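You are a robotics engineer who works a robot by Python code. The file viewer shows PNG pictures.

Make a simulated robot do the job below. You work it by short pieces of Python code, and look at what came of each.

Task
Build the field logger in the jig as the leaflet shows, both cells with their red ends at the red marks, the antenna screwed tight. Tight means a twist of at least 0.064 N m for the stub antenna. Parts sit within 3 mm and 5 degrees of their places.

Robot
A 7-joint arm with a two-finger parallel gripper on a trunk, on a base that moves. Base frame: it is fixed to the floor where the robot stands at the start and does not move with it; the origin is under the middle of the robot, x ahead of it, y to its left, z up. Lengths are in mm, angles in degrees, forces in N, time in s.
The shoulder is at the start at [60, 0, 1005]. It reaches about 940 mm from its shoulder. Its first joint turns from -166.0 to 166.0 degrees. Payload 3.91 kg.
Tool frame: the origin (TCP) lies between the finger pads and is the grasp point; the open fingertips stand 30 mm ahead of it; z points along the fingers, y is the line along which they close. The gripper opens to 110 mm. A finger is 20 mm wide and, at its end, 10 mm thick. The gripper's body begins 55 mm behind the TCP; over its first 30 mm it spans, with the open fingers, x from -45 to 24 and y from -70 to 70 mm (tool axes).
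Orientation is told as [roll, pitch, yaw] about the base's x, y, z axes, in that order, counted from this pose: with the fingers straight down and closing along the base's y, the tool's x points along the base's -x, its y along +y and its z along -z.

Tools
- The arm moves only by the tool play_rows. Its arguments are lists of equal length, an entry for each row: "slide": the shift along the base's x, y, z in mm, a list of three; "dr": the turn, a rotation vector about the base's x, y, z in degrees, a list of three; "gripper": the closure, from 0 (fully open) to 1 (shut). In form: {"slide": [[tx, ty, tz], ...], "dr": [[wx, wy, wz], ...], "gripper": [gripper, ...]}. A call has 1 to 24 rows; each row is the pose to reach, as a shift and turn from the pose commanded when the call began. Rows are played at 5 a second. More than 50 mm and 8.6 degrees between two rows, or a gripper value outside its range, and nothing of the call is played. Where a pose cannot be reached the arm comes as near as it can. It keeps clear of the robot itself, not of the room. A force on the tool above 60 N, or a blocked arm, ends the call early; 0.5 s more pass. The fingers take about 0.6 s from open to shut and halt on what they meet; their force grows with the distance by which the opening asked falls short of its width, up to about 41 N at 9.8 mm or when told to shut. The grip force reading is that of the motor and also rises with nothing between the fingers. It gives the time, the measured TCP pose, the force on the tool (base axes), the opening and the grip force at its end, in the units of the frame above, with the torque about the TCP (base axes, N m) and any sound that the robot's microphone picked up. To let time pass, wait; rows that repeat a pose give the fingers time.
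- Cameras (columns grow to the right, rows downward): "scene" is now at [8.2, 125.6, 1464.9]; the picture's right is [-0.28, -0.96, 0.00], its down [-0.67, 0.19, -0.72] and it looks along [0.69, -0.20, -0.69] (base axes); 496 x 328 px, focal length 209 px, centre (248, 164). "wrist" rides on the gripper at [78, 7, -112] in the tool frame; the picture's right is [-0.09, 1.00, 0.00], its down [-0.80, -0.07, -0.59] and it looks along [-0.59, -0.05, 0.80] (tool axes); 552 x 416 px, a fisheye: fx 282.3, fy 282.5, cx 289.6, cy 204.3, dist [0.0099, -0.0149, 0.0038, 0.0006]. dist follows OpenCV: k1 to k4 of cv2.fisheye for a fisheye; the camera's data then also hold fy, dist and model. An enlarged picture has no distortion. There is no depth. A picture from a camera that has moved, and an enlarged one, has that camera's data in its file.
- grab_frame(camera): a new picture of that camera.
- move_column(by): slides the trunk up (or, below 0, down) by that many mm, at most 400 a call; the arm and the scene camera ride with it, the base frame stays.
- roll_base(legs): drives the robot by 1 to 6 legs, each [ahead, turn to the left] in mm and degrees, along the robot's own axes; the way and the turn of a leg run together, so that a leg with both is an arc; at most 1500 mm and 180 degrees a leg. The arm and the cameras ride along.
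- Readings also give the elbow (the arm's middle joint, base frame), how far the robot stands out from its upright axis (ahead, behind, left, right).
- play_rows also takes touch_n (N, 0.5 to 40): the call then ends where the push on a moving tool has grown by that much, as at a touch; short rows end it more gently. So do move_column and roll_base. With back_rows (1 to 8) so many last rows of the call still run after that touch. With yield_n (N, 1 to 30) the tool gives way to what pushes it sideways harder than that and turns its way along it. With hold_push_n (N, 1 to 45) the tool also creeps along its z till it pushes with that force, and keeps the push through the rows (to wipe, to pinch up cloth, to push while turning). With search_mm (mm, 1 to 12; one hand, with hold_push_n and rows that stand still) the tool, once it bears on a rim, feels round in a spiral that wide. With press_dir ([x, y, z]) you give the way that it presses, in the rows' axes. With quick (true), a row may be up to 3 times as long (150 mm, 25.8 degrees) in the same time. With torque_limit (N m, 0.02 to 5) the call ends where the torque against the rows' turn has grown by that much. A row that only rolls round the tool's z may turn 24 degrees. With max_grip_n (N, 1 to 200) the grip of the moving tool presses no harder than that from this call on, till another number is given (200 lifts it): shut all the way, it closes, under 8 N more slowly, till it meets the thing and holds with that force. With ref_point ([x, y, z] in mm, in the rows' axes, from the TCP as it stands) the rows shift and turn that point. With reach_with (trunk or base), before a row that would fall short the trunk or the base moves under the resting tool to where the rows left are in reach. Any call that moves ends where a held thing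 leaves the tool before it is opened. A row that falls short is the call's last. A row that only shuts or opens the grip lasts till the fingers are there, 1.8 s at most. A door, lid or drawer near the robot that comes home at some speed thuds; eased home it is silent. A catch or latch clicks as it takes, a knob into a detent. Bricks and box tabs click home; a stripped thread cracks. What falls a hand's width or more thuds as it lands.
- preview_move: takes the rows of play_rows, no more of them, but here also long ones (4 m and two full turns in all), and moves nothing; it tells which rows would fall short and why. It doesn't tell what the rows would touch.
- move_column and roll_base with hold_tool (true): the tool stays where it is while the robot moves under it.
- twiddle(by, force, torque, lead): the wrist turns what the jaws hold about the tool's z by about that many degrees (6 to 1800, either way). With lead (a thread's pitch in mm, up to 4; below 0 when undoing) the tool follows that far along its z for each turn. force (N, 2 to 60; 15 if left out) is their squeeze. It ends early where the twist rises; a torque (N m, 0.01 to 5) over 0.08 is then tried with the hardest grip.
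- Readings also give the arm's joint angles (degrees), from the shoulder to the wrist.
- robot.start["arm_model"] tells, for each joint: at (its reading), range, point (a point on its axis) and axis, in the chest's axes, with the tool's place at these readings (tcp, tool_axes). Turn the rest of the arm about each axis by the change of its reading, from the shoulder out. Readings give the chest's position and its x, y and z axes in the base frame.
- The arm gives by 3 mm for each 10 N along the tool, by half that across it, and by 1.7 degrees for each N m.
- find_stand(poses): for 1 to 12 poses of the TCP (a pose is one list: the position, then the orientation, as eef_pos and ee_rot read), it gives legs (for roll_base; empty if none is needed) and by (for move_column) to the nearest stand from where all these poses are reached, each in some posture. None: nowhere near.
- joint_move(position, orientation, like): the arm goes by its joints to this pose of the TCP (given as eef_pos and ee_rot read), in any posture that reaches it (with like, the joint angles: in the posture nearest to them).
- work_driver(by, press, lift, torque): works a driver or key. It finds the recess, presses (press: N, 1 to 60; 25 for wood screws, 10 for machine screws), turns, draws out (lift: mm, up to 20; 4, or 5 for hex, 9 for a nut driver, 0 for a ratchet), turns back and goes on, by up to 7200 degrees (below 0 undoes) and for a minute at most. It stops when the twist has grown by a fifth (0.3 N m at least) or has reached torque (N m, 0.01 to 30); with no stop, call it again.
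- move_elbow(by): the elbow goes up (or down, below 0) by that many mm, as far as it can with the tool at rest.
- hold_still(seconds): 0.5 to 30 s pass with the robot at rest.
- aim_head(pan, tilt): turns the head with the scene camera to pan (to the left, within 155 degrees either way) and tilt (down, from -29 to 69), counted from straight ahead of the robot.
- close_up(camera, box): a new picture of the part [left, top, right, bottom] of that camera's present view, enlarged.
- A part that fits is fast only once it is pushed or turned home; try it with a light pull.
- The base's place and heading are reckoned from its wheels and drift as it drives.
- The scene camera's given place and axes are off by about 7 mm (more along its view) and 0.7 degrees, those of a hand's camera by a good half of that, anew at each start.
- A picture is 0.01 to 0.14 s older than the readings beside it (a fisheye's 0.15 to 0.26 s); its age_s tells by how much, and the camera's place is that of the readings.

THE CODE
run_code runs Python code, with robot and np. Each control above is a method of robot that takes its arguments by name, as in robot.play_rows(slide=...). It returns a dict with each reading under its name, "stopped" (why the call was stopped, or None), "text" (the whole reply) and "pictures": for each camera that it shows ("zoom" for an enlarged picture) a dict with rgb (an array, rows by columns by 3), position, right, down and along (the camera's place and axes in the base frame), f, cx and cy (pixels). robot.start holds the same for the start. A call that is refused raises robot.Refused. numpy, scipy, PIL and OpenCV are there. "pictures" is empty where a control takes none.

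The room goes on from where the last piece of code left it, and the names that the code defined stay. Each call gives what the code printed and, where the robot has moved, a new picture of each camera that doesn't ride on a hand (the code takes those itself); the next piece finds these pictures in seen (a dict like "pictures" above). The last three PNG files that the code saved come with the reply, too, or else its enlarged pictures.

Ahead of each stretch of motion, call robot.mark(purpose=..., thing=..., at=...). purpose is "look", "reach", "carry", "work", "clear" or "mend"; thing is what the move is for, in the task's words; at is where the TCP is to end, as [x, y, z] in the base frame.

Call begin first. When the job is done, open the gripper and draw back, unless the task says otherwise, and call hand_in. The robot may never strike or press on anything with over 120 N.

Request:
begin()

```text
The code runs in /workdir/runs/start0.
time_s: 0.0
eef_pos: [279.8, -396.7, 1064.4]
ee_rot: [0.1, 0.0, 0.0]
contact_force: [-1.1, -0.3, 0.1]
wrist_torque: [0.01, -0.01, -0.03]
opening: 110.2
grasp_force: 0.1
joint angles: [24.2, 15.9, -44.5, 100.3, 11.9, 68.6, -71.9]
elbow: [167.1, -76.0, 1363.9]
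trunk travel left (down, up): [-450.0, 160.0]
robot x, y, heading: [2.3, 0.4, 0.3]
stands out: [329.0, 250.0, 258.0, 468.0]
chest position: [0.8, -0.4, 1004.4]
chest axes: [[1.0, 0.0, 0.0], [0.0, 1.0, 0.0], [0.0, 0.0, 1.0]]
head pan, tilt: [-16.0, 43.9]
at 0 s; pictures: scene
```

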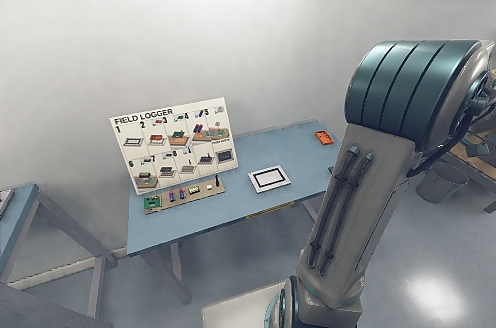

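```python
print(robot.start.keys())
print(robot.start['text'])
print(robot.start['arm_model'])
from PIL import Image
def cu(cam, box, name=None):
    r = robot.close_up(camera=cam, box=box)
    p = r['pictures']['zoom']
    if name: Image.fromarray(p['rgb']).save(name)
    return p
p=cu('scene',[105,90,245,200],'a.png'); print(p['rgb'].shape, {k:v for k,v in p.items() if k!='rgb'})
p=cu('scene',[135,165,235,225],'b.png')
p=cu('scene',[235,120,345,215],'c.png')
```

```text
dict_keys(['stopped', 'text', 'time_s', 'eef_pos', 'ee_rot', 'contact_force', 'wrist_torque', 'opening', 'grasp_force', 'joint angles', 'elbow', 'trunk travel left (down, up)', 'robot x, y, heading', 'stands out', 'chest position', 'chest axes', 'head pan, tilt', 'pictures', 'arm_model'])
time_s: 0.0
eef_pos: [279.8, -396.7, 1064.4]
ee_rot: [0.1, 0.0, 0.0]
contact_force: [-1.1, -0.3, 0.1]
wrist_torque: [0.01, -0.01, -0.03]
opening: 110.2
grasp_force: 0.1
joint angles: [24.2, 15.9, -44.5, 100.3, 11.9, 68.6, -71.9]
elbow: [167.1, -76.0, 1363.9]
trunk travel left (down, up): [-450.0, 160.0]
robot x, y, heading: [2.3, 0.4, 0.3]
stands out: [329.0, 250.0, 258.0, 468.0]
chest position: [0.8, -0.4, 1004.4]
chest axes: [[1.0, 0.0, 0.0], [0.0, 1.0, 0.0], [0.0, 0.0, 1.0]]
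head pan, tilt: [-16.0, 43.9]
{'at': [24.17, 15.91, -44.49, 100.33, 11.91, 68.61, -71.93], 'range': [[-164.0, 164.0], [-84.0, 118.0], [-147.0, 147.0], [2.0, 147.0], [-164.0, 164.0], [-115.0, 115.0], [-172.0, 172.0]], 'point': [[60.0, 0.0, -159.9], [60.0, 0.0, 0.1], [88.5, -12.8, 109.7], [167.8, -77.4, 358.1], [211.8, -186.9, 351.7], [280.4, -397.6, 264.9], [280.4, -397.6, 194.9]], 'axis': [[0.0, 0.0, -1.0], [0.4094, 0.9123, 0.0], [0.2501, -0.1122, 0.9617], [0.907, 0.3748, -0.1922], [0.2886, -0.8852, -0.3648], [0.9508, 0.3099, 0.0], [-0.0001, 0.0, -1.0]], 'slides': [False, False, False, False, False, False, False], 'tcp': [280.4, -397.6, 59.9], 'tool_axes': [[-1.0, 0.0002, 0.0001], [0.0002, 1.0, 0.0], [-0.0001, 0.0, -1.0]]}
(328, 496, 3) {'position': array([   8.2,  125.6, 1464.9]), 'right': array([-0.276 , -0.9611,  0.    ]), 'down': array([-0.6665,  0.1914, -0.7205]), 'along': array([ 0.6926, -0.1989, -0.6934]), 'f': 624.2, 'cx': 465.7, 'cy': 220.7, 'age_s': 0.038}
at 0 s; pictures: a.png, b.png, c.png
```

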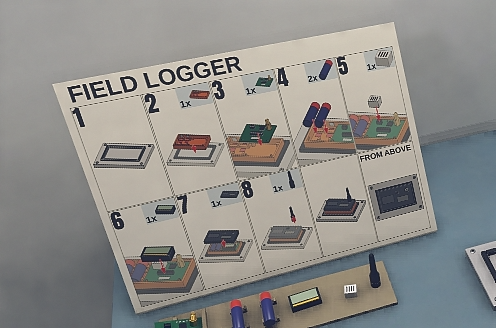

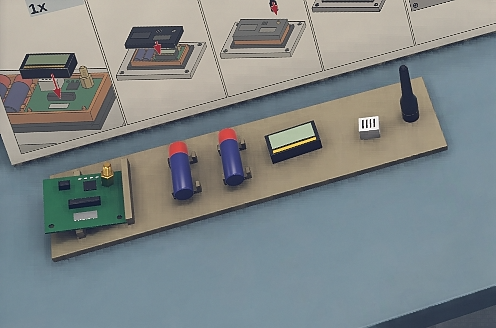

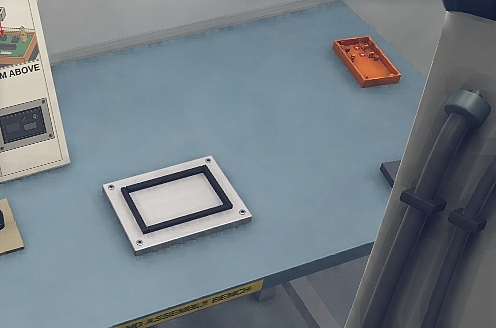

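```python
def cu(cam, box, name=None, s=2):
    r = robot.close_up(camera=cam, box=box)
    p = r['pictures']['zoom']
    if name:
        im=Image.fromarray(p['rgb']); im=im.resize((im.width*s,im.height*s),Image.LANCZOS); im.save(name)
    return p
p=cu('scene',[112,108,172,148],'a.png'); print(p['f'])
p=cu('scene',[165,98,235,150],'b.png')
p=cu('scene',[122,148,190,195],'c.png')
```

```text
1716.4
at 0 s; pictures: a.png, b.png, c.png
```

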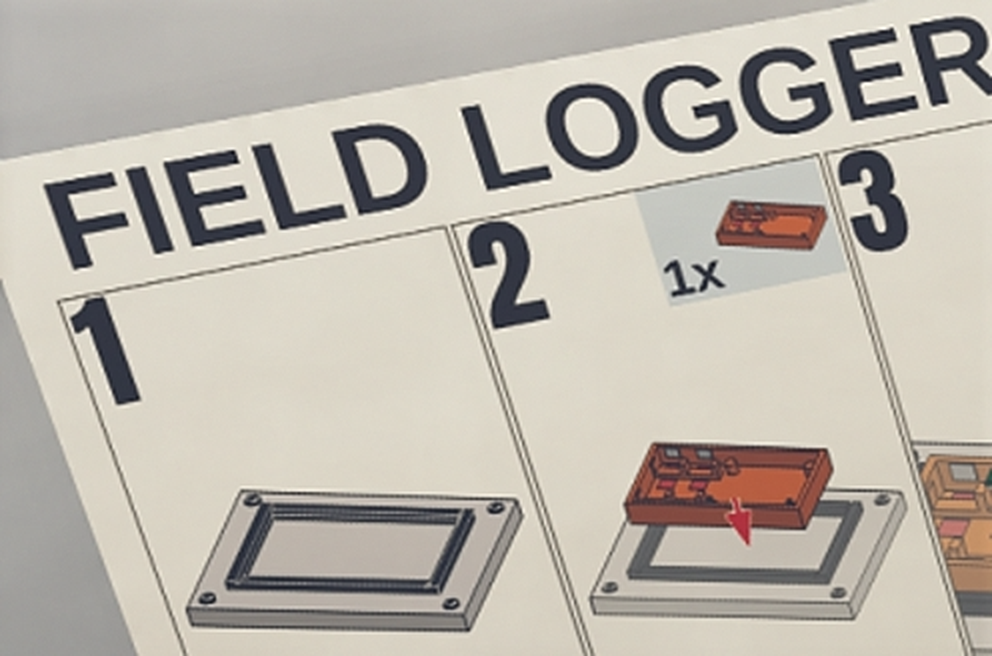

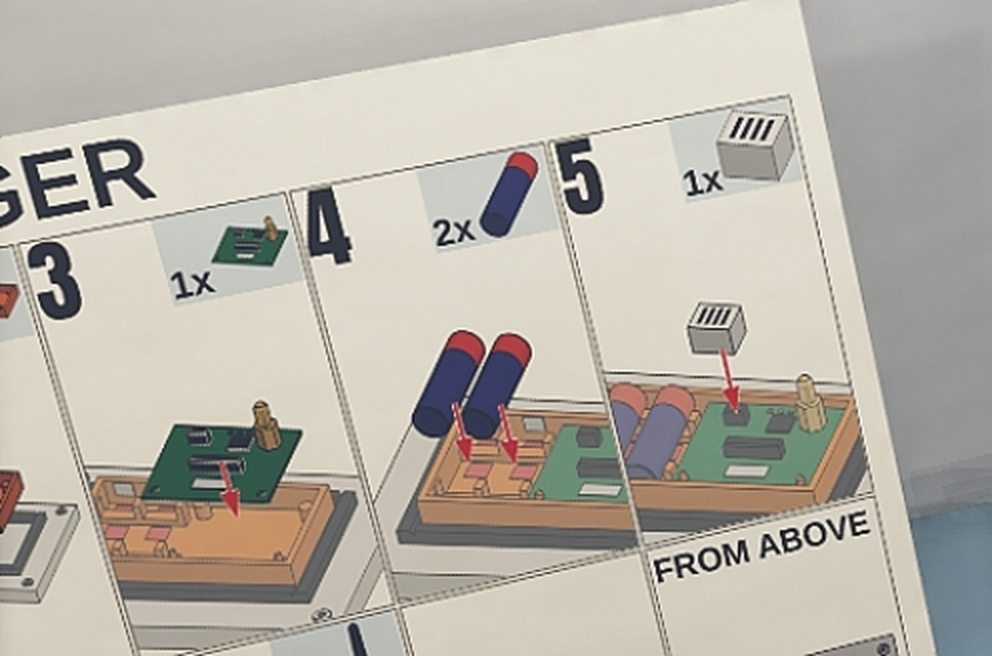

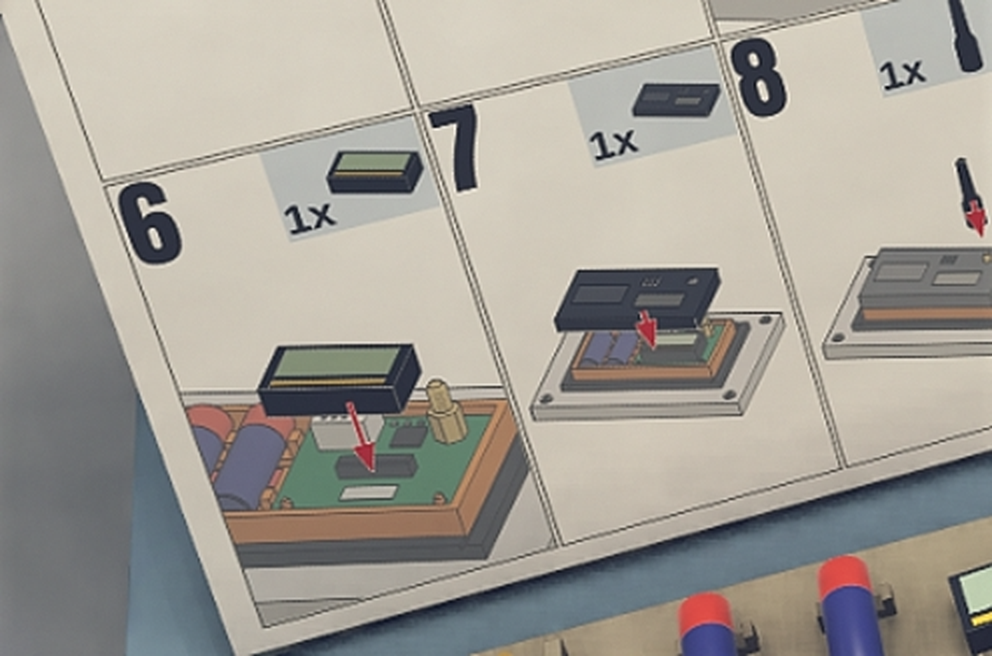

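```python
p=cu('scene',[180,135,245,180],'a.png'); print(p['f'])
p=cu('scene',[300,120,360,160],'b.png')
p=cu('scene',[240,160,300,200],'c.png')
```

```text
1525.7
at 0 s; pictures: a.png, b.png, c.png
```

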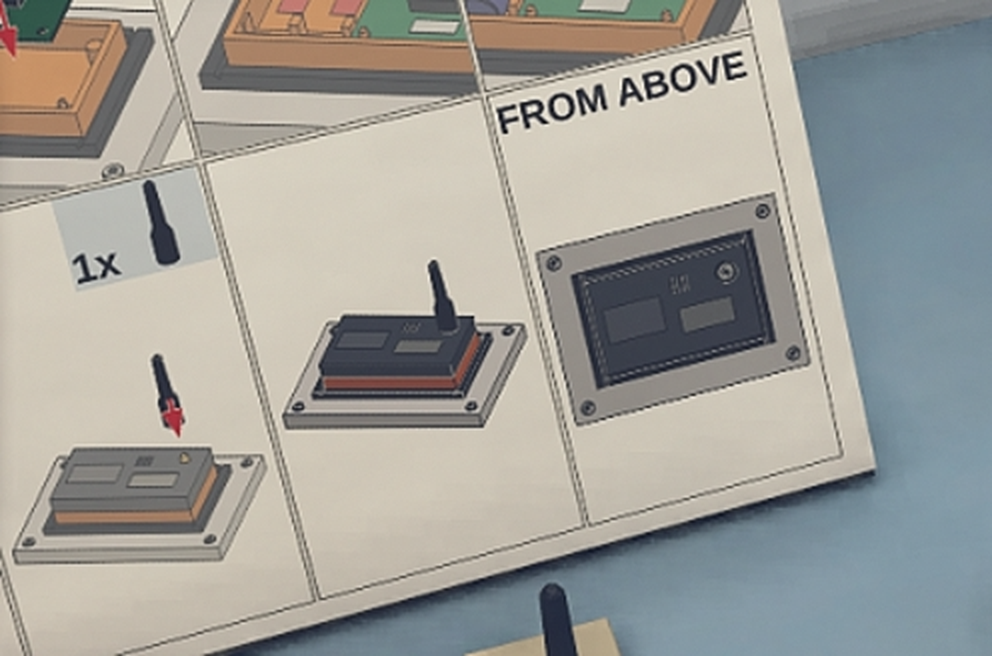

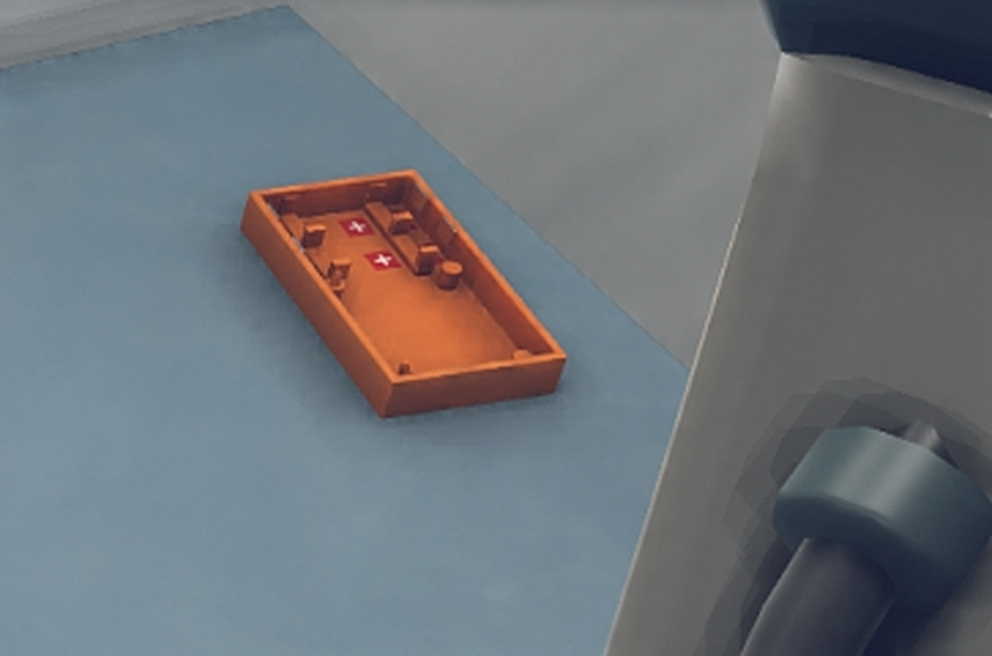

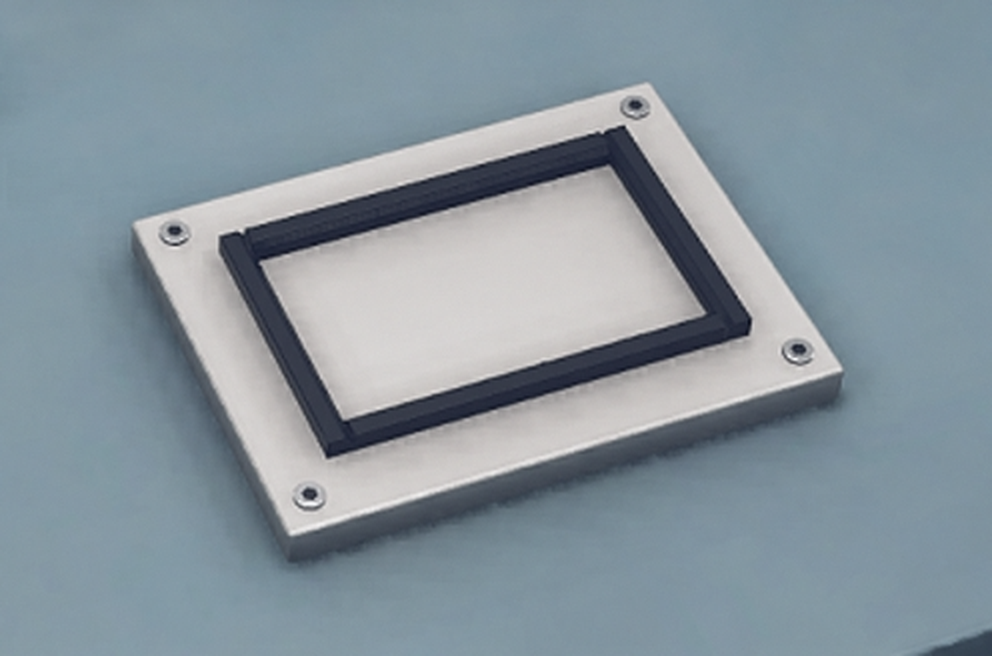

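```python
r=robot.grab_frame(camera='wrist'); w0=r['pictures']['wrist']; print({k:v for k,v in w0.items() if k!='rgb'})
im=Image.fromarray(w0['rgb']); im.resize((im.width*2,im.height*2),Image.LANCZOS).save('a.png')
s0=robot.start['pictures']['scene']
im=Image.fromarray(s0['rgb']); im.resize((im.width*3,im.height*3),Image.LANCZOS).save('b.png')
```

```text
{'position': array([ 203.8, -389.6, 1175.4]), 'right': array([8.810e-02, 9.961e-01, 6.000e-04]), 'down': array([ 0.8008, -0.0712,  0.5946]), 'along': array([ 0.5923, -0.0519, -0.8041]), 'f': 282.3, 'cx': 289.6, 'cy': 204.3, 'fy': 282.5, 'dist': array([ 0.0099, -0.0149,  0.0038,  0.0006]), 'model': 'fisheye', 'age_s': 0.17}
at 0 s; pictures: a.png, b.png
```

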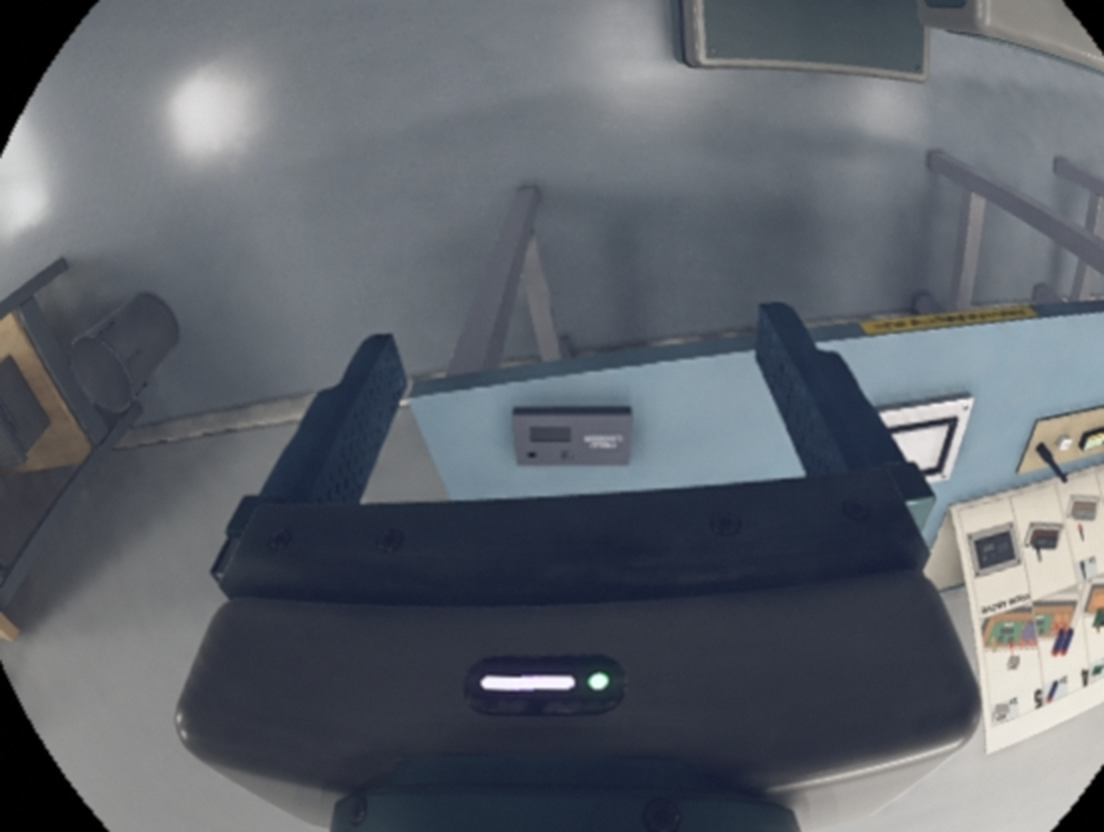

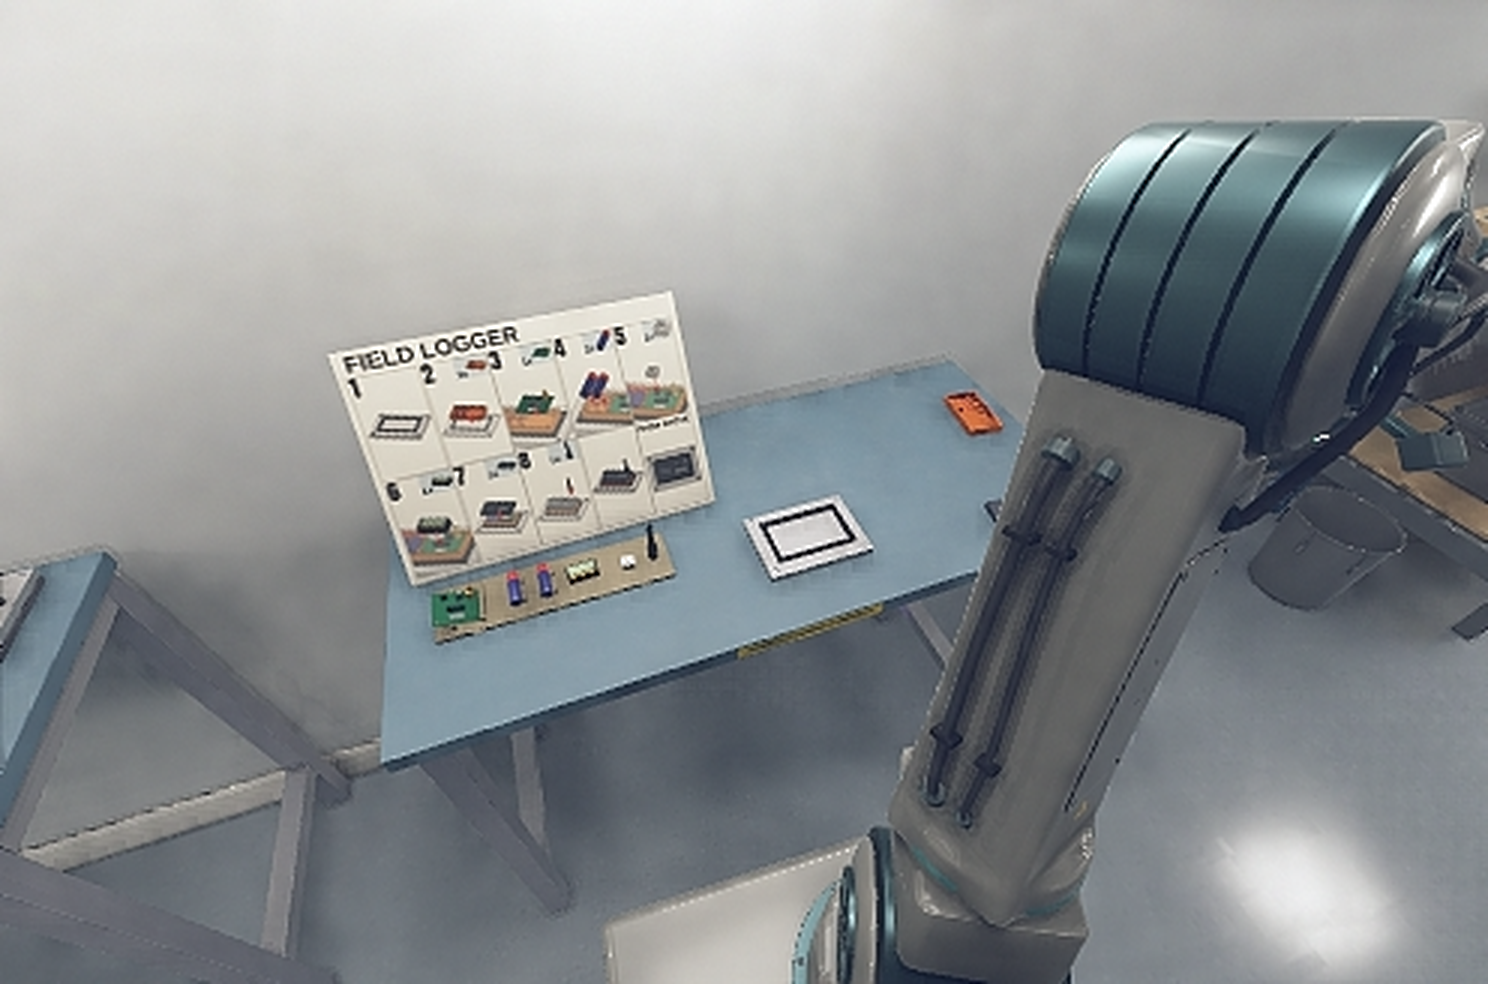

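```python
import cv2
from scipy.spatial.transform import Rotation as Rot
def ray(p,u,v):
    if p.get('model')=='fisheye':
        K=np.array([[p['f'],0,p['cx']],[0,p['fy'],p['cy']],[0,0,1.]])
        x,y=cv2.fisheye.undistortPoints(np.array([[[u,v]]],float),K,np.array(p['dist'],float))[0,0]
    else:
        x=(u-p['cx'])/p['f']; y=(v-p['cy'])/p.get('fy',p['f'])
    d=np.array(p['along'])+x*np.array(p['right'])+y*np.array(p['down'])
    return np.array(p['position'],float), d/np.linalg.norm(d)
def onz(p,u,v,z):
    o,d=ray(p,u,v); return o+d*(z-o[2])/d[2]
def tri(*rays):
    A=np.zeros((3,3));b=np.zeros(3)
    for o,d in rays:
        M=np.eye(3)-np.outer(d,d);A+=M;b+=M@o
    X=np.linalg.solve(A,b)
    return X,[round(float(np.linalg.norm(np.cross(X-o,d))),2) for o,d in rays]
def proj(p,X):
    v=np.array(X,float)-p['position']; x=v@p['right'];y=v@p['down'];z=v@p['along']
    if p.get('model')=='fisheye':
        r=np.hypot(x,y);th=np.arctan2(r,z);k=p['dist'];td=th*(1+k[0]*th**2+k[1]*th**4+k[2]*th**6+k[3]*th**8)
        return np.array([p['cx']+p['f']*td*x/r,p['cy']+p['fy']*td*y/r])
    return np.array([p['cx']+p['f']*x/z,p['cy']+p.get('fy',p['f'])*y/z])
np.set_printoptions(precision=2,suppress=True)
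Z={}
Z['w_lid']=cu('wrist',[245,185,330,250],'a.png'); 
Z['w_jig']=cu('wrist',[425,180,552,275],'b.png')
Z['s_jig']=cu('scene',[240,160,300,200])
Z['s_tray']=cu('scene',[300,120,360,160])
Z['s_parts']=cu('scene',[138,168,232,222],'c.png')
for k in Z: print(k,Z[k]['rgb'].shape,Z[k]['f'],Z[k]['cx'],Z[k]['cy'])
```

```text
w_lid (552, 552, 3) 1804.2 290.0 189.5
w_jig (552, 552, 3) 636.6 -331.5 196.5
s_jig (328, 496, 3) 1716.4 67.6 32.8
s_tray (328, 496, 3) 1716.4 -424.4 360.8
s_parts (328, 496, 3) 1104.5 580.4 0.4
at 0 s; pictures: a.png, b.png, c.png
```

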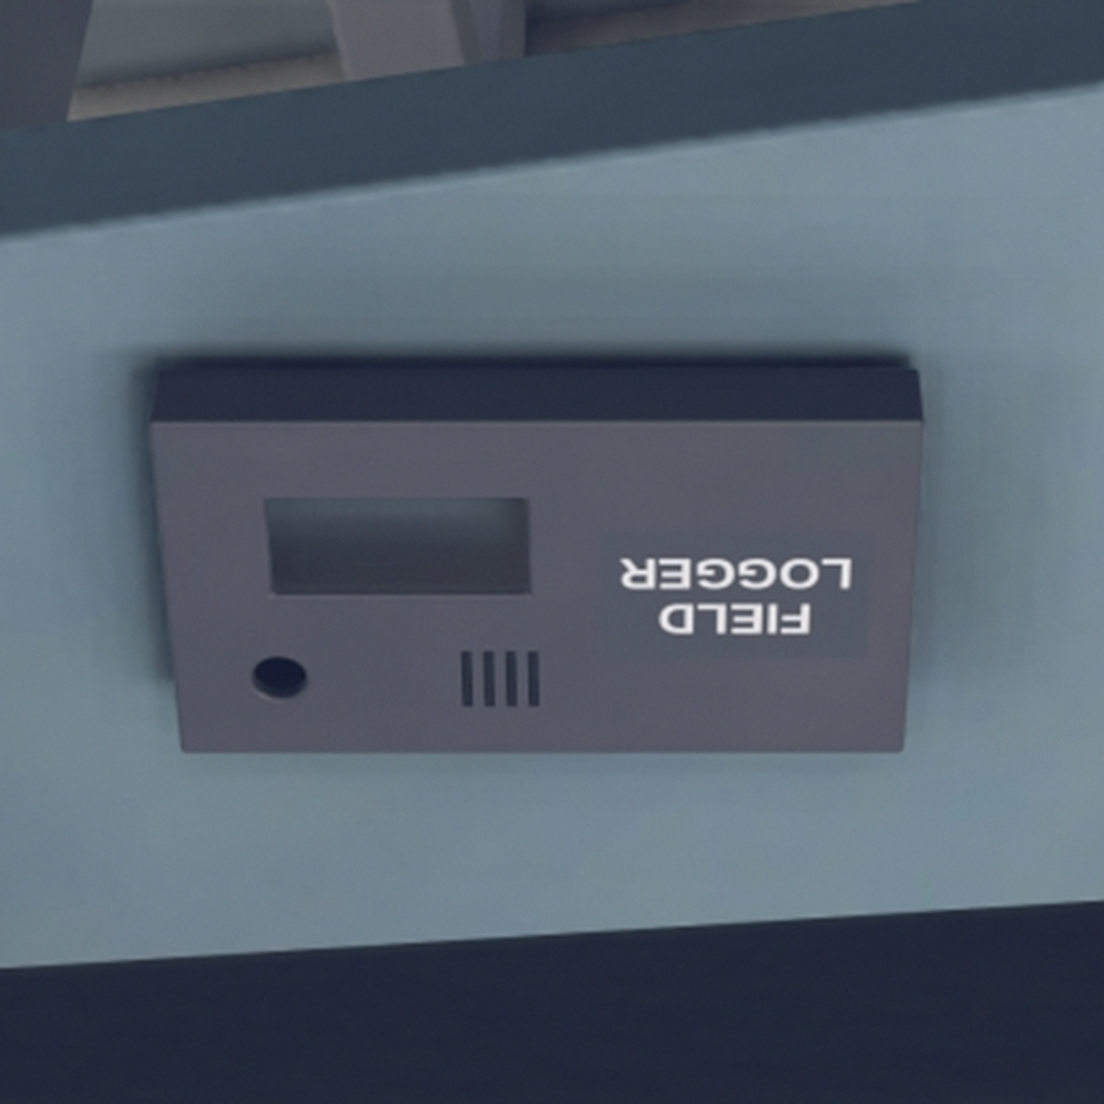

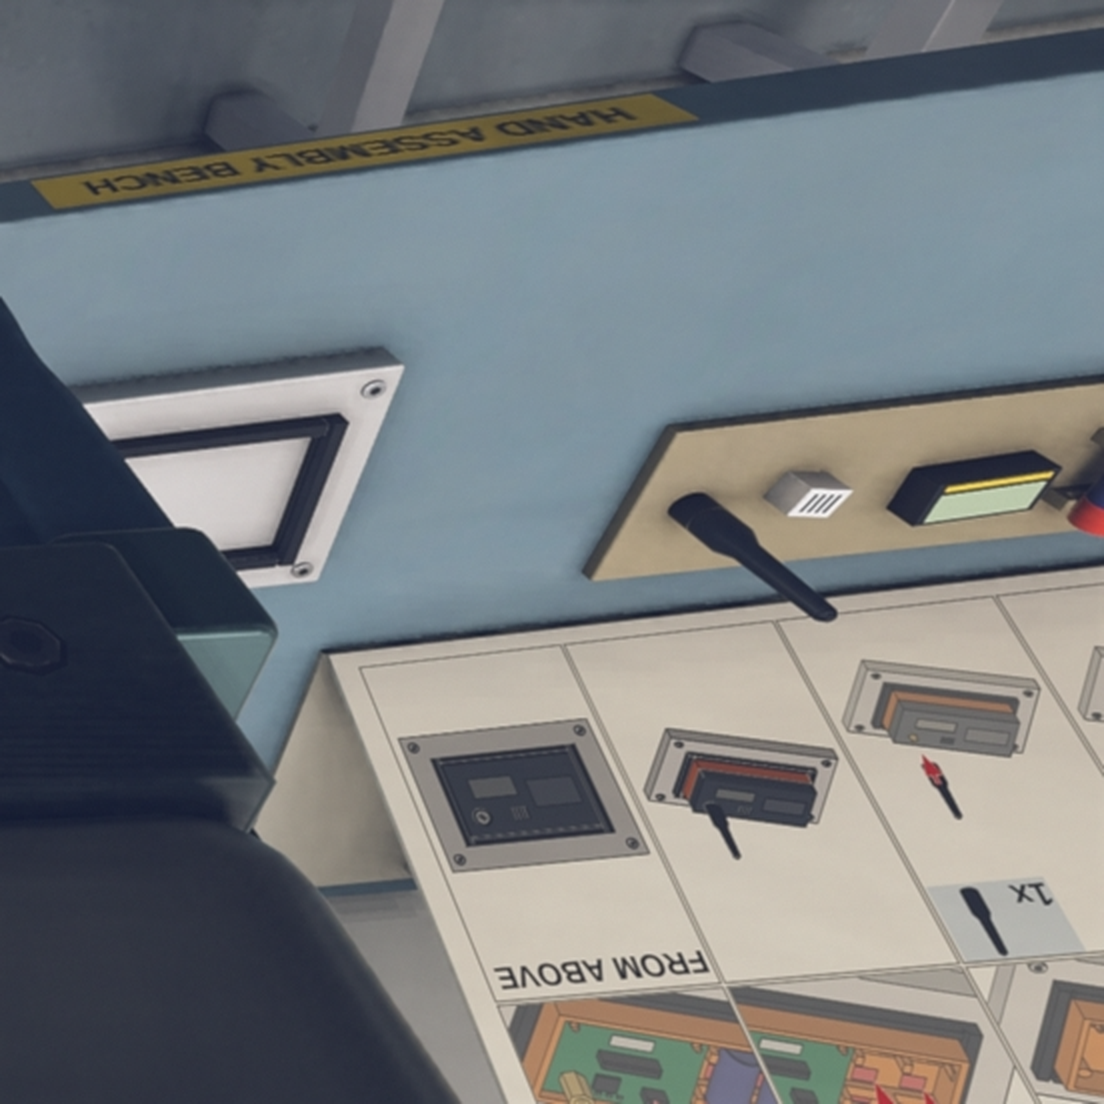

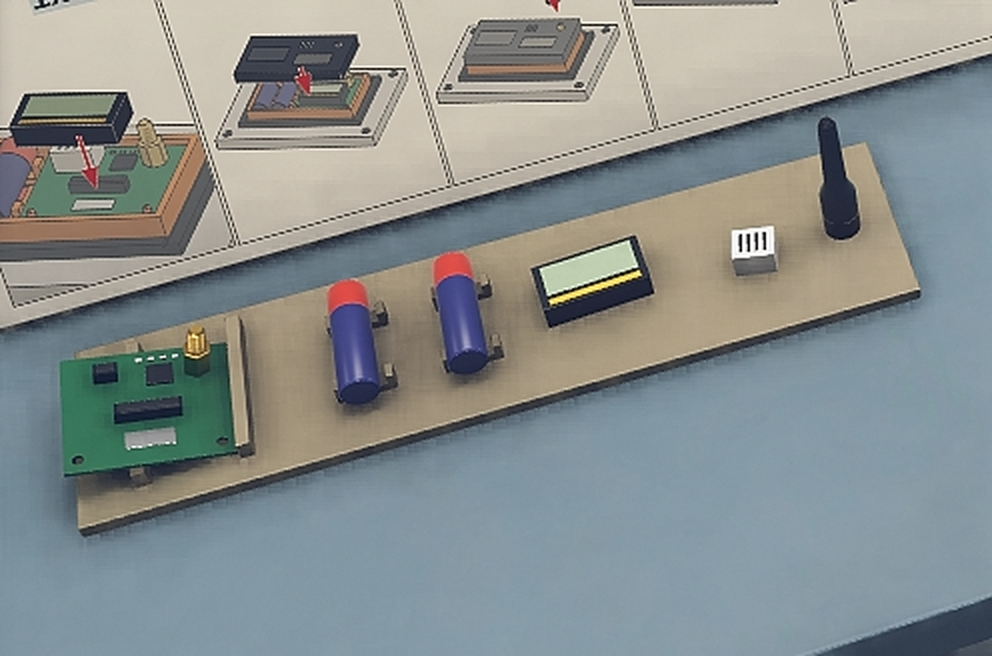

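```python
def R2(k,u,v,s=2): return ray(Z[k],u/s,v/s)
print('screw near-left',tri(R2('w_jig',373,389),R2('s_jig',310,494)))
print('screw far-left',tri(R2('w_jig',302,569),R2('s_jig',175,231)))
print('plate corner near-left',tri(R2('w_jig',403,365),R2('s_jig',289,535)))
print('plate corner far-left',tri(R2('w_jig',318,580),R2('s_jig',132,223)))
print('board corner near right',tri(R2('w_jig',677,432),R2('s_parts',920,290)))
print('board corner far right',tri(R2('w_jig',592,580),R2('s_parts',865,143)))
print('ant tip',tri(R2('w_jig',828,612),R2('s_parts',827,124)))
print('sensor top',tri(R2('w_jig',821,502),R2('s_parts',753,242)))
print('lcd top',tri(R2('w_jig',985,497),R2('s_parts',589,268)))
```

```text
screw near-left (array([494.22, -57.52, 823.56]), [1.15, 1.15])
screw far-left (array([582.9 , -50.35, 824.01]), [2.87, 2.87])
plate corner near-left (array([485.83, -49.56, 821.49]), [0.8, 0.8])
plate corner far-left (array([590.38, -41.  , 822.71]), [2.46, 2.46])
board corner near right (array([531.73,  68.66, 814.13]), [1.11, 1.11])
board corner far right (array([608.36,  75.1 , 814.88]), [2.34, 2.34])
ant tip (array([569.12,  91.15, 871.14]), [2.43, 2.43])
sensor top (array([561.62, 125.26, 825.22]), [1.77, 1.77])
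lcd top (array([566.03, 185.56, 824.32]), [2.29, 2.29])
at 0 s; pictures: none, as the robot has not moved
```

```python
def P(k,u,v,z,s=2): return onz(Z[k],u/s,v/s,z)
print('jig screws',[P('s_jig',*q,823) for q in [(310,494),(175,231),(636,105),(798,349)]])
print('jig inner',[P('s_jig',*q,822) for q in [(261,263),(611,164),(707,315),(343,421)]])
print('tray top',[P('s_tray',*q,826) for q in [(251,192),(414,169),(566,355),(390,381)]])
print('tray bottom',[P('s_tray',*q,810) for q in [(241,228),(557,390),(384,417)]])
print('lid top',[P('w_lid',*q,826) for q in [(151,422),(923,421),(903,750),(183,751)]])
print('lid bot',[P('w_lid',*q,810) for q in [(159,368),(918,369)]])
print('pcb',[P('s_parts',*q,826) for q in [(61,360),(226,343),(238,453),(63,474)]])
print('cells',[P('s_parts',*q,826) for q in [(347,292),(360,388),(452,264),(467,360)]])
print('table',[onz(s0,u/3,v/3,810) for u,v in [(381,765),(945,357),(975,568),(390,540)]], onz(w0,410/2,398/2,810))
print('leaflet',[onz(s0,u/3,v/3,810) for u,v in [(412,587),(716,501)]])
```

```text
jig screws [array([496.08, -57.92, 823.  ]), array([587.66, -51.44, 823.  ]), array([ 597.97, -182.62,  823.  ]), array([ 506.36, -188.72,  823.  ])]
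jig inner [array([571.77, -69.6 , 822.  ]), array([ 580.14, -168.48,  822.  ]), array([ 523.91, -171.89,  822.  ]), array([516.24, -73.02, 822.  ])]
tray top [array([ 784.  , -462.94,  826.  ]), array([ 780.92, -519.77,  826.  ]), array([ 681.89, -512.26,  826.  ]), array([ 685.33, -454.55,  826.  ])]
tray bottom [array([ 786.37, -464.61,  810.  ]), array([ 684.26, -515.84,  810.  ]), array([ 687.19, -458.1 ,  810.  ])]
lid top [array([ 463.02, -464.63,  826.  ]), array([ 471.18, -371.21,  826.  ]), array([ 524.8 , -375.52,  826.  ]), array([ 516.65, -469.01,  826.  ])]
lid bot [array([ 466.56, -465.72,  810.  ]), array([ 475.16, -370.73,  810.  ])]
pcb [array([577.01, 370.52, 826.  ]), array([568.64, 314.07, 826.  ]), array([518.37, 309.3 , 826.  ]), array([525.95, 366.57, 826.  ])]
cells [array([580.68, 271.8 , 826.  ]), array([534.97, 268.29, 826.  ]), array([583.56, 234.07, 826.  ]), array([537.02, 231.29, 826.  ])]
table [array([374.06, 411.81, 810.  ]), array([ 917.35, -540.52,  810.  ]), array([ 436.4 , -318.47,  810.  ]), array([705.78, 438.48, 810.  ])] [ 449.98 -549.99  810.  ]
leaflet [array([610.28, 401.66, 810.  ]), array([655.31, -17.06, 810.  ])]
at 0 s; pictures: none, as the robot has not moved
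```

```python
Z['s_pcb']=cu('scene',[140,188,176,216],'a.png')
Z['s_mod']=cu('scene',[184,170,228,200],'b.png')
p=cu('scene',[166,118,216,152],'c.png')
poses=[[733,-487,845,0,0,4],[733,-487,960,0,0,4],[547,-120,855,0,0,94],[547,-120,855,0,0,4],[547,340,850,0,0,0],[547,340,850,0,0,90],[495,-420,845,0,0,94],[547,-140,950,0,0,4]]
print(robot.find_stand(poses=poses))
print('legs',[onz(s0,u/3,v/3,0) for u,v in [(565,912),(540,850)]], [onz(w0,u/2,v/2,0) for u,v in [(530,187),(935,155)]])
print('base corners', tri(ray(s0,607/3,925/3),ray(w0,925/2,78/2)), [onz(w0,u/2,v/2,300) for u,v in [(690,65),(925,78)]])
```

```text
{'stopped': None, 'text': 'legs: [[0.0, -33.7], [270.4, 0.0], [0.0, 33.7]]\nby: -100.0', 'legs': [[0.0, -33.7], [270.4, 0.0], [0.0, 33.7]], 'by': -100.0, 'pictures': {}}
legs [array([413.84, 378.75,   0.  ]), array([541.87, 420.76,   0.  ])] [array([ 486.33, -517.25,    0.  ]), array([419.79, 413.82,   0.  ])]
base corners (array([274.55, 258.41, 207.93]), [45.21, 45.21]) [array([ 237.77, -228.56,  300.  ]), array([230.98, 174.81, 300.  ])]
at 0 s; pictures: scene, a.png, b.png, c.png
```

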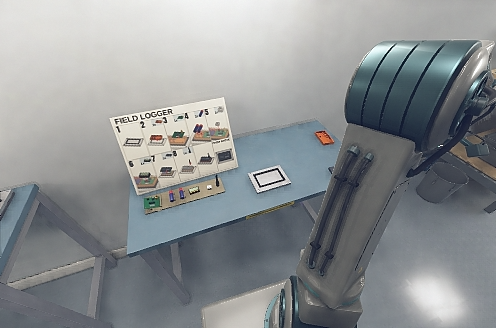

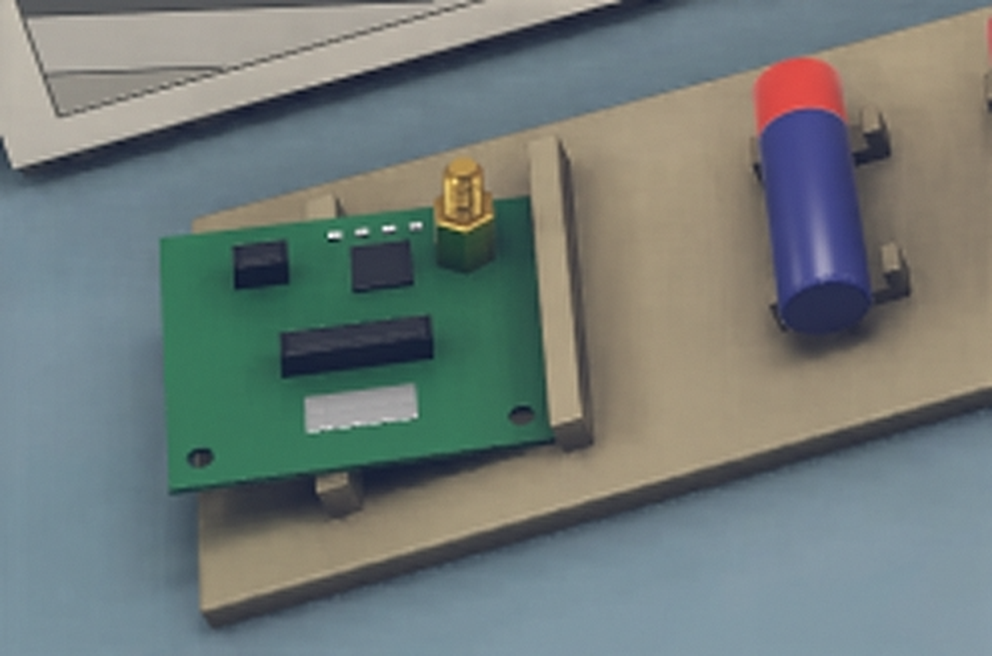

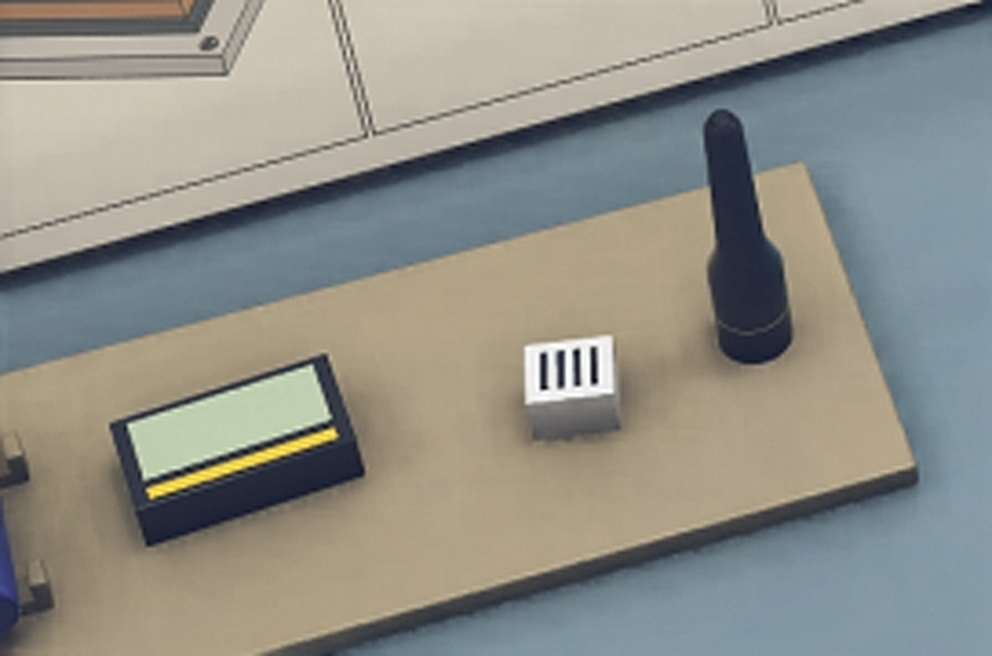

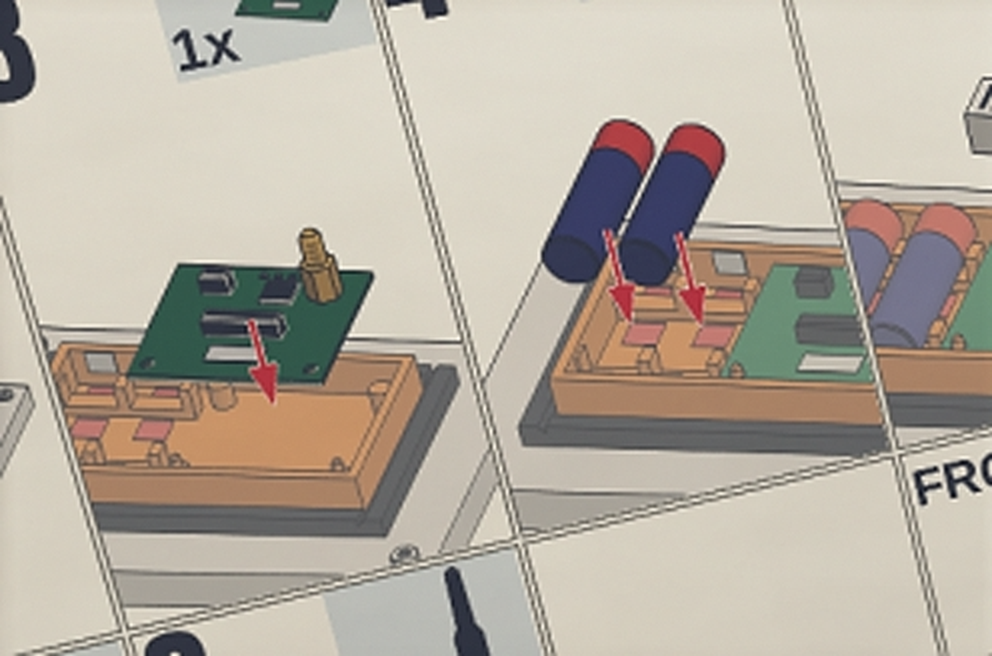

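```python
def show(r,keys=('stopped','time_s','eef_pos','ee_rot','contact_force','wrist_torque','opening','grasp_force','joint angles')):
    print({k:(np.round(r[k],3).tolist() if isinstance(r.get(k),(list,np.ndarray)) else r.get(k)) for k in keys})
    for l in r['text'].split('\n'):
        if not any(l.startswith(k) for k in ['time_s','eef_pos','ee_rot','contact_force:','wrist_torque','opening','grasp_force','joint angles','elbow','trunk travel','robot x','stands out','chest ','head pan']): print('  >',l)
robot.mark(purpose='reach',thing='orange tray of the field logger',at=[184,-521,1064])
r=robot.roll_base(legs=[[145,-30]]); print(r['text'])
r=robot.aim_head(pan=18,tilt=58); print(r['text'])
last=r
```

```text
time_s: 2.0
eef_pos: [187.9, -521.1, 1064.8]
ee_rot: [0.0, 0.1, -29.6]
contact_force: [0.3, -0.1, -0.5]
wrist_torque: [0.03, 0.01, 0.01]
opening: 110.2
grasp_force: 0.1
joint angles: [24.2, 15.9, -44.5, 100.3, 11.9, 68.6, -71.9]
elbow: [249.5, -186.3, 1363.9]
trunk travel left (down, up): [-450.0, 160.0]
robot x, y, heading: [141.4, -38.8, -29.6]
stands out: [329.0, 250.0, 258.0, 468.0]
chest position: [140.8, -36.2, 1005.4]
chest axes: [[0.8687, -0.4953, 0.0], [0.4953, 0.8687, 0.0], [0.0, 0.0, 1.0]]
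head pan, tilt: [-16.0, 43.9]
time_s: 3.4
eef_pos: [188.0, -521.0, 1064.8]
ee_rot: [0.0, 0.1, -29.6]
contact_force: [0.1, -0.2, 0.4]
wrist_torque: [0.0, -0.01, 0.0]
opening: 110.2
grasp_force: 0.1
joint angles: [24.2, 15.9, -44.5, 100.4, 11.9, 68.6, -71.9]
elbow: [249.5, -186.3, 1363.9]
trunk travel left (down, up): [-450.0, 160.0]
robot x, y, heading: [141.4, -38.8, -29.6]
stands out: [329.0, 250.0, 264.0, 468.0]
chest position: [140.8, -36.2, 1005.4]
chest axes: [[0.8688, -0.4952, 0.0], [0.4952, 0.8688, 0.0], [0.0, 0.0, 1.0]]
head pan, tilt: [17.9, 58.1]
at 3 s; pictures: scene
```

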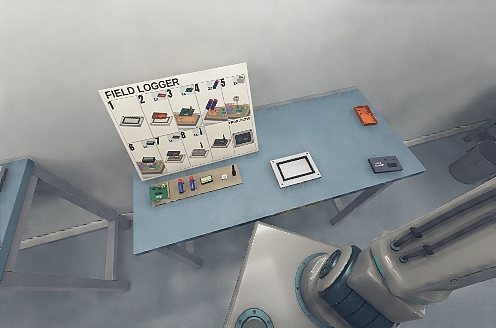

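```python
s1=seen['scene']; print({k:v for k,v in s1.items() if k!='rgb'})
Z['s1_tray']=cu('scene',[345,100,390,130],'a.png')
Z['s1_jig']=cu('scene',[264,148,328,192],'b.png')
Z['s1_lid']=cu('scene',[360,148,410,180],'c.png')
Z['s1_pcb']=cu('scene',[144,174,200,210])
Z['s1_mod']=cu('scene',[194,160,248,196])
```

```text
{'position': array([ 220.7,  116.7, 1444.9]), 'right': array([-0.2 , -0.98,  0.  ]), 'down': array([-0.83,  0.17, -0.53]), 'along': array([ 0.52, -0.11, -0.85]), 'f': 209.3, 'cx': 248.0, 'cy': 164.0, 'age_s': 0.03}
at 3 s; pictures: a.png, b.png, c.png
```

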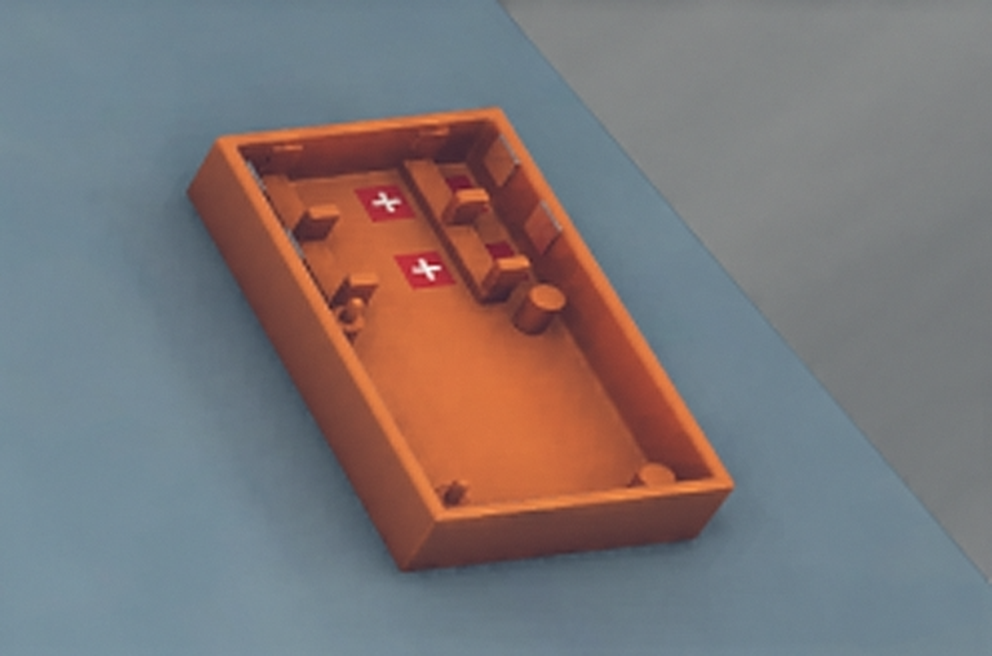

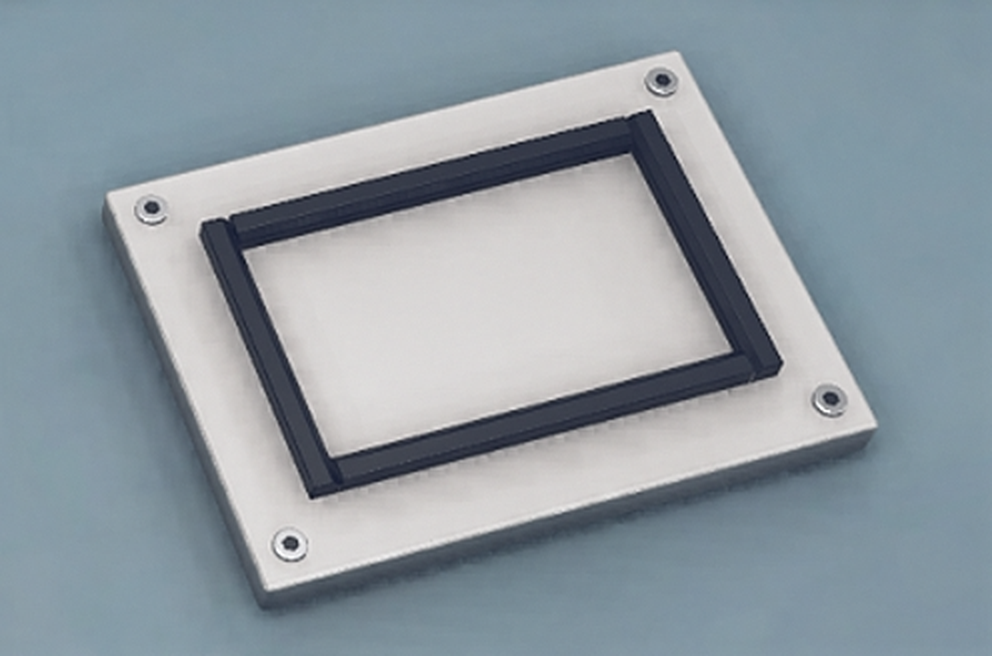

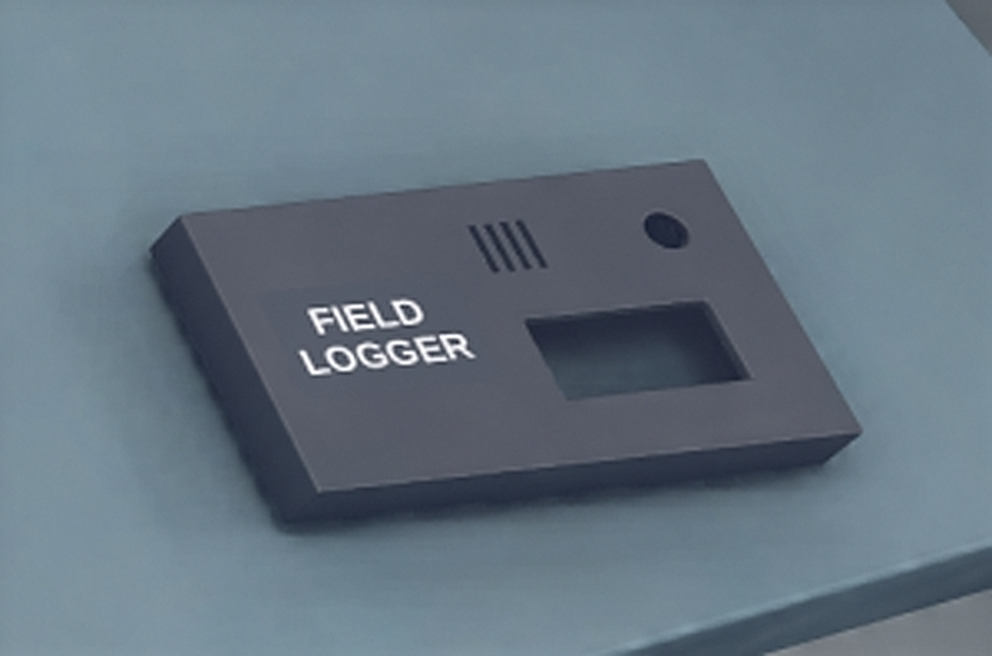

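```python
print('jig screws',[P('s1_jig',*q,823) for q in [(290,543),(151,207),(662,79),(830,398)]])
for a,b in zip([(290,543),(151,207),(662,79),(830,398)],[(310,494),(175,231),(636,105),(798,349)]): print(tri(R2('s1_jig',*a),R2('s_jig',*b)))
for z in (826,830):
  print('tray top',[P('s1_tray',*q,z) for q in [(220,138),(498,107),(734,486),(438,520)]])
print('tray bot',[P('s1_tray',*q,810) for q in [(187,191),(698,538),(403,572)]])
print('lid top',[P('s1_lid',*q,824) for q in [(183,215),(704,159),(861,431),(318,491)]])
print('lid bot',[P('s1_lid',*q,810) for q in [(150,254),(825,463),(282,523)]])
R0=np.diag([-1.,1,-1])
def Rtool(e): return Rot.from_euler('xyz',e,degrees=True).as_matrix()@R0
def eul(R): return Rot.from_matrix(R@R0).as_euler('xyz',degrees=True)
for i in range(3):
    r=robot.grab_frame(camera='wrist'); w=r['pictures']['wrist']
    R=Rtool(last['ee_rot'])
    print(r.keys(), R.T@(w['position']-np.array(last['eef_pos'])), [np.round(R.T@w[k],4).tolist() for k in('right','down','along')])
R=Rtool(robot.start['ee_rot']);print(R.T@(w0['position']-np.array(robot.start['eef_pos'])), [np.round(R.T@w0[k],4).tolist() for k in('right','down','along')])
for nm,b in (('a.png',[150,150,240,250]),('b.png',[350,135,440,235])):
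    Z['f0'+nm[0]]=cu('wrist',b,nm)
```

```text
jig screws [array([499.56, -56.74, 823.  ]), array([591.08, -50.07, 823.  ]), array([ 601.31, -181.22,  823.  ]), array([ 509.68, -187.65,  823.  ])]
(array([504.85, -60.63, 811.32]), [0.61, 0.61])
(array([598.22, -53.98, 811.14]), [0.7, 0.7])
(array([ 608.98, -187.79,  810.75]), [0.64, 0.64])
(array([ 515.13, -193.82,  811.49]), [0.48, 0.48])
tray top [array([ 786.62, -460.83,  826.  ]), array([ 783.51, -517.46,  826.  ]), array([ 684.25, -510.14,  826.  ]), array([ 687.65, -453.32,  826.  ])]
tray top [array([ 782.96, -457.09,  830.  ]), array([ 779.87, -513.36,  830.  ]), array([ 681.25, -506.09,  830.  ]), array([ 684.63, -449.63,  830.  ])]
tray bot [array([ 788.94, -462.52,  810.  ]), array([ 685.78, -512.99,  810.  ]), array([ 689.26, -455.41,  810.  ])]
lid top [array([ 535.01, -389.26,  824.  ]), array([ 526.87, -487.59,  824.  ]), array([ 469.79, -481.76,  824.  ]), array([ 478.12, -383.29,  824.  ])]
lid bot [array([ 535.52, -390.49,  810.  ]), array([ 470.81, -485.17,  810.  ]), array([ 479.33, -385.04,  810.  ])]
dict_keys(['stopped', 'text', 'taken', 'pictures']) [  78.44    7.76 -111.06] [[-0.0892, 0.996, -0.0018], [-0.7997, -0.0727, -0.5961], [-0.5938, -0.0518, 0.803]]
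dict_keys(['stopped', 'text', 'taken', 'pictures']) [  78.44    7.76 -111.06] [[-0.0892, 0.996, -0.0018], [-0.7997, -0.0727, -0.5961], [-0.5938, -0.0518, 0.803]]
dict_keys(['stopped', 'text', 'taken', 'pictures']) [  78.44    7.76 -111.06] [[-0.0892, 0.996, -0.0018], [-0.7997, -0.0727, -0.5961], [-0.5938, -0.0518, 0.803]]
[  76.      7.29 -110.99] [[-0.0881, 0.9961, 0.0011], [-0.8008, -0.0702, -0.5947], [-0.5923, -0.0533, 0.804]]
at 3 s; pictures: a.png, b.png
```

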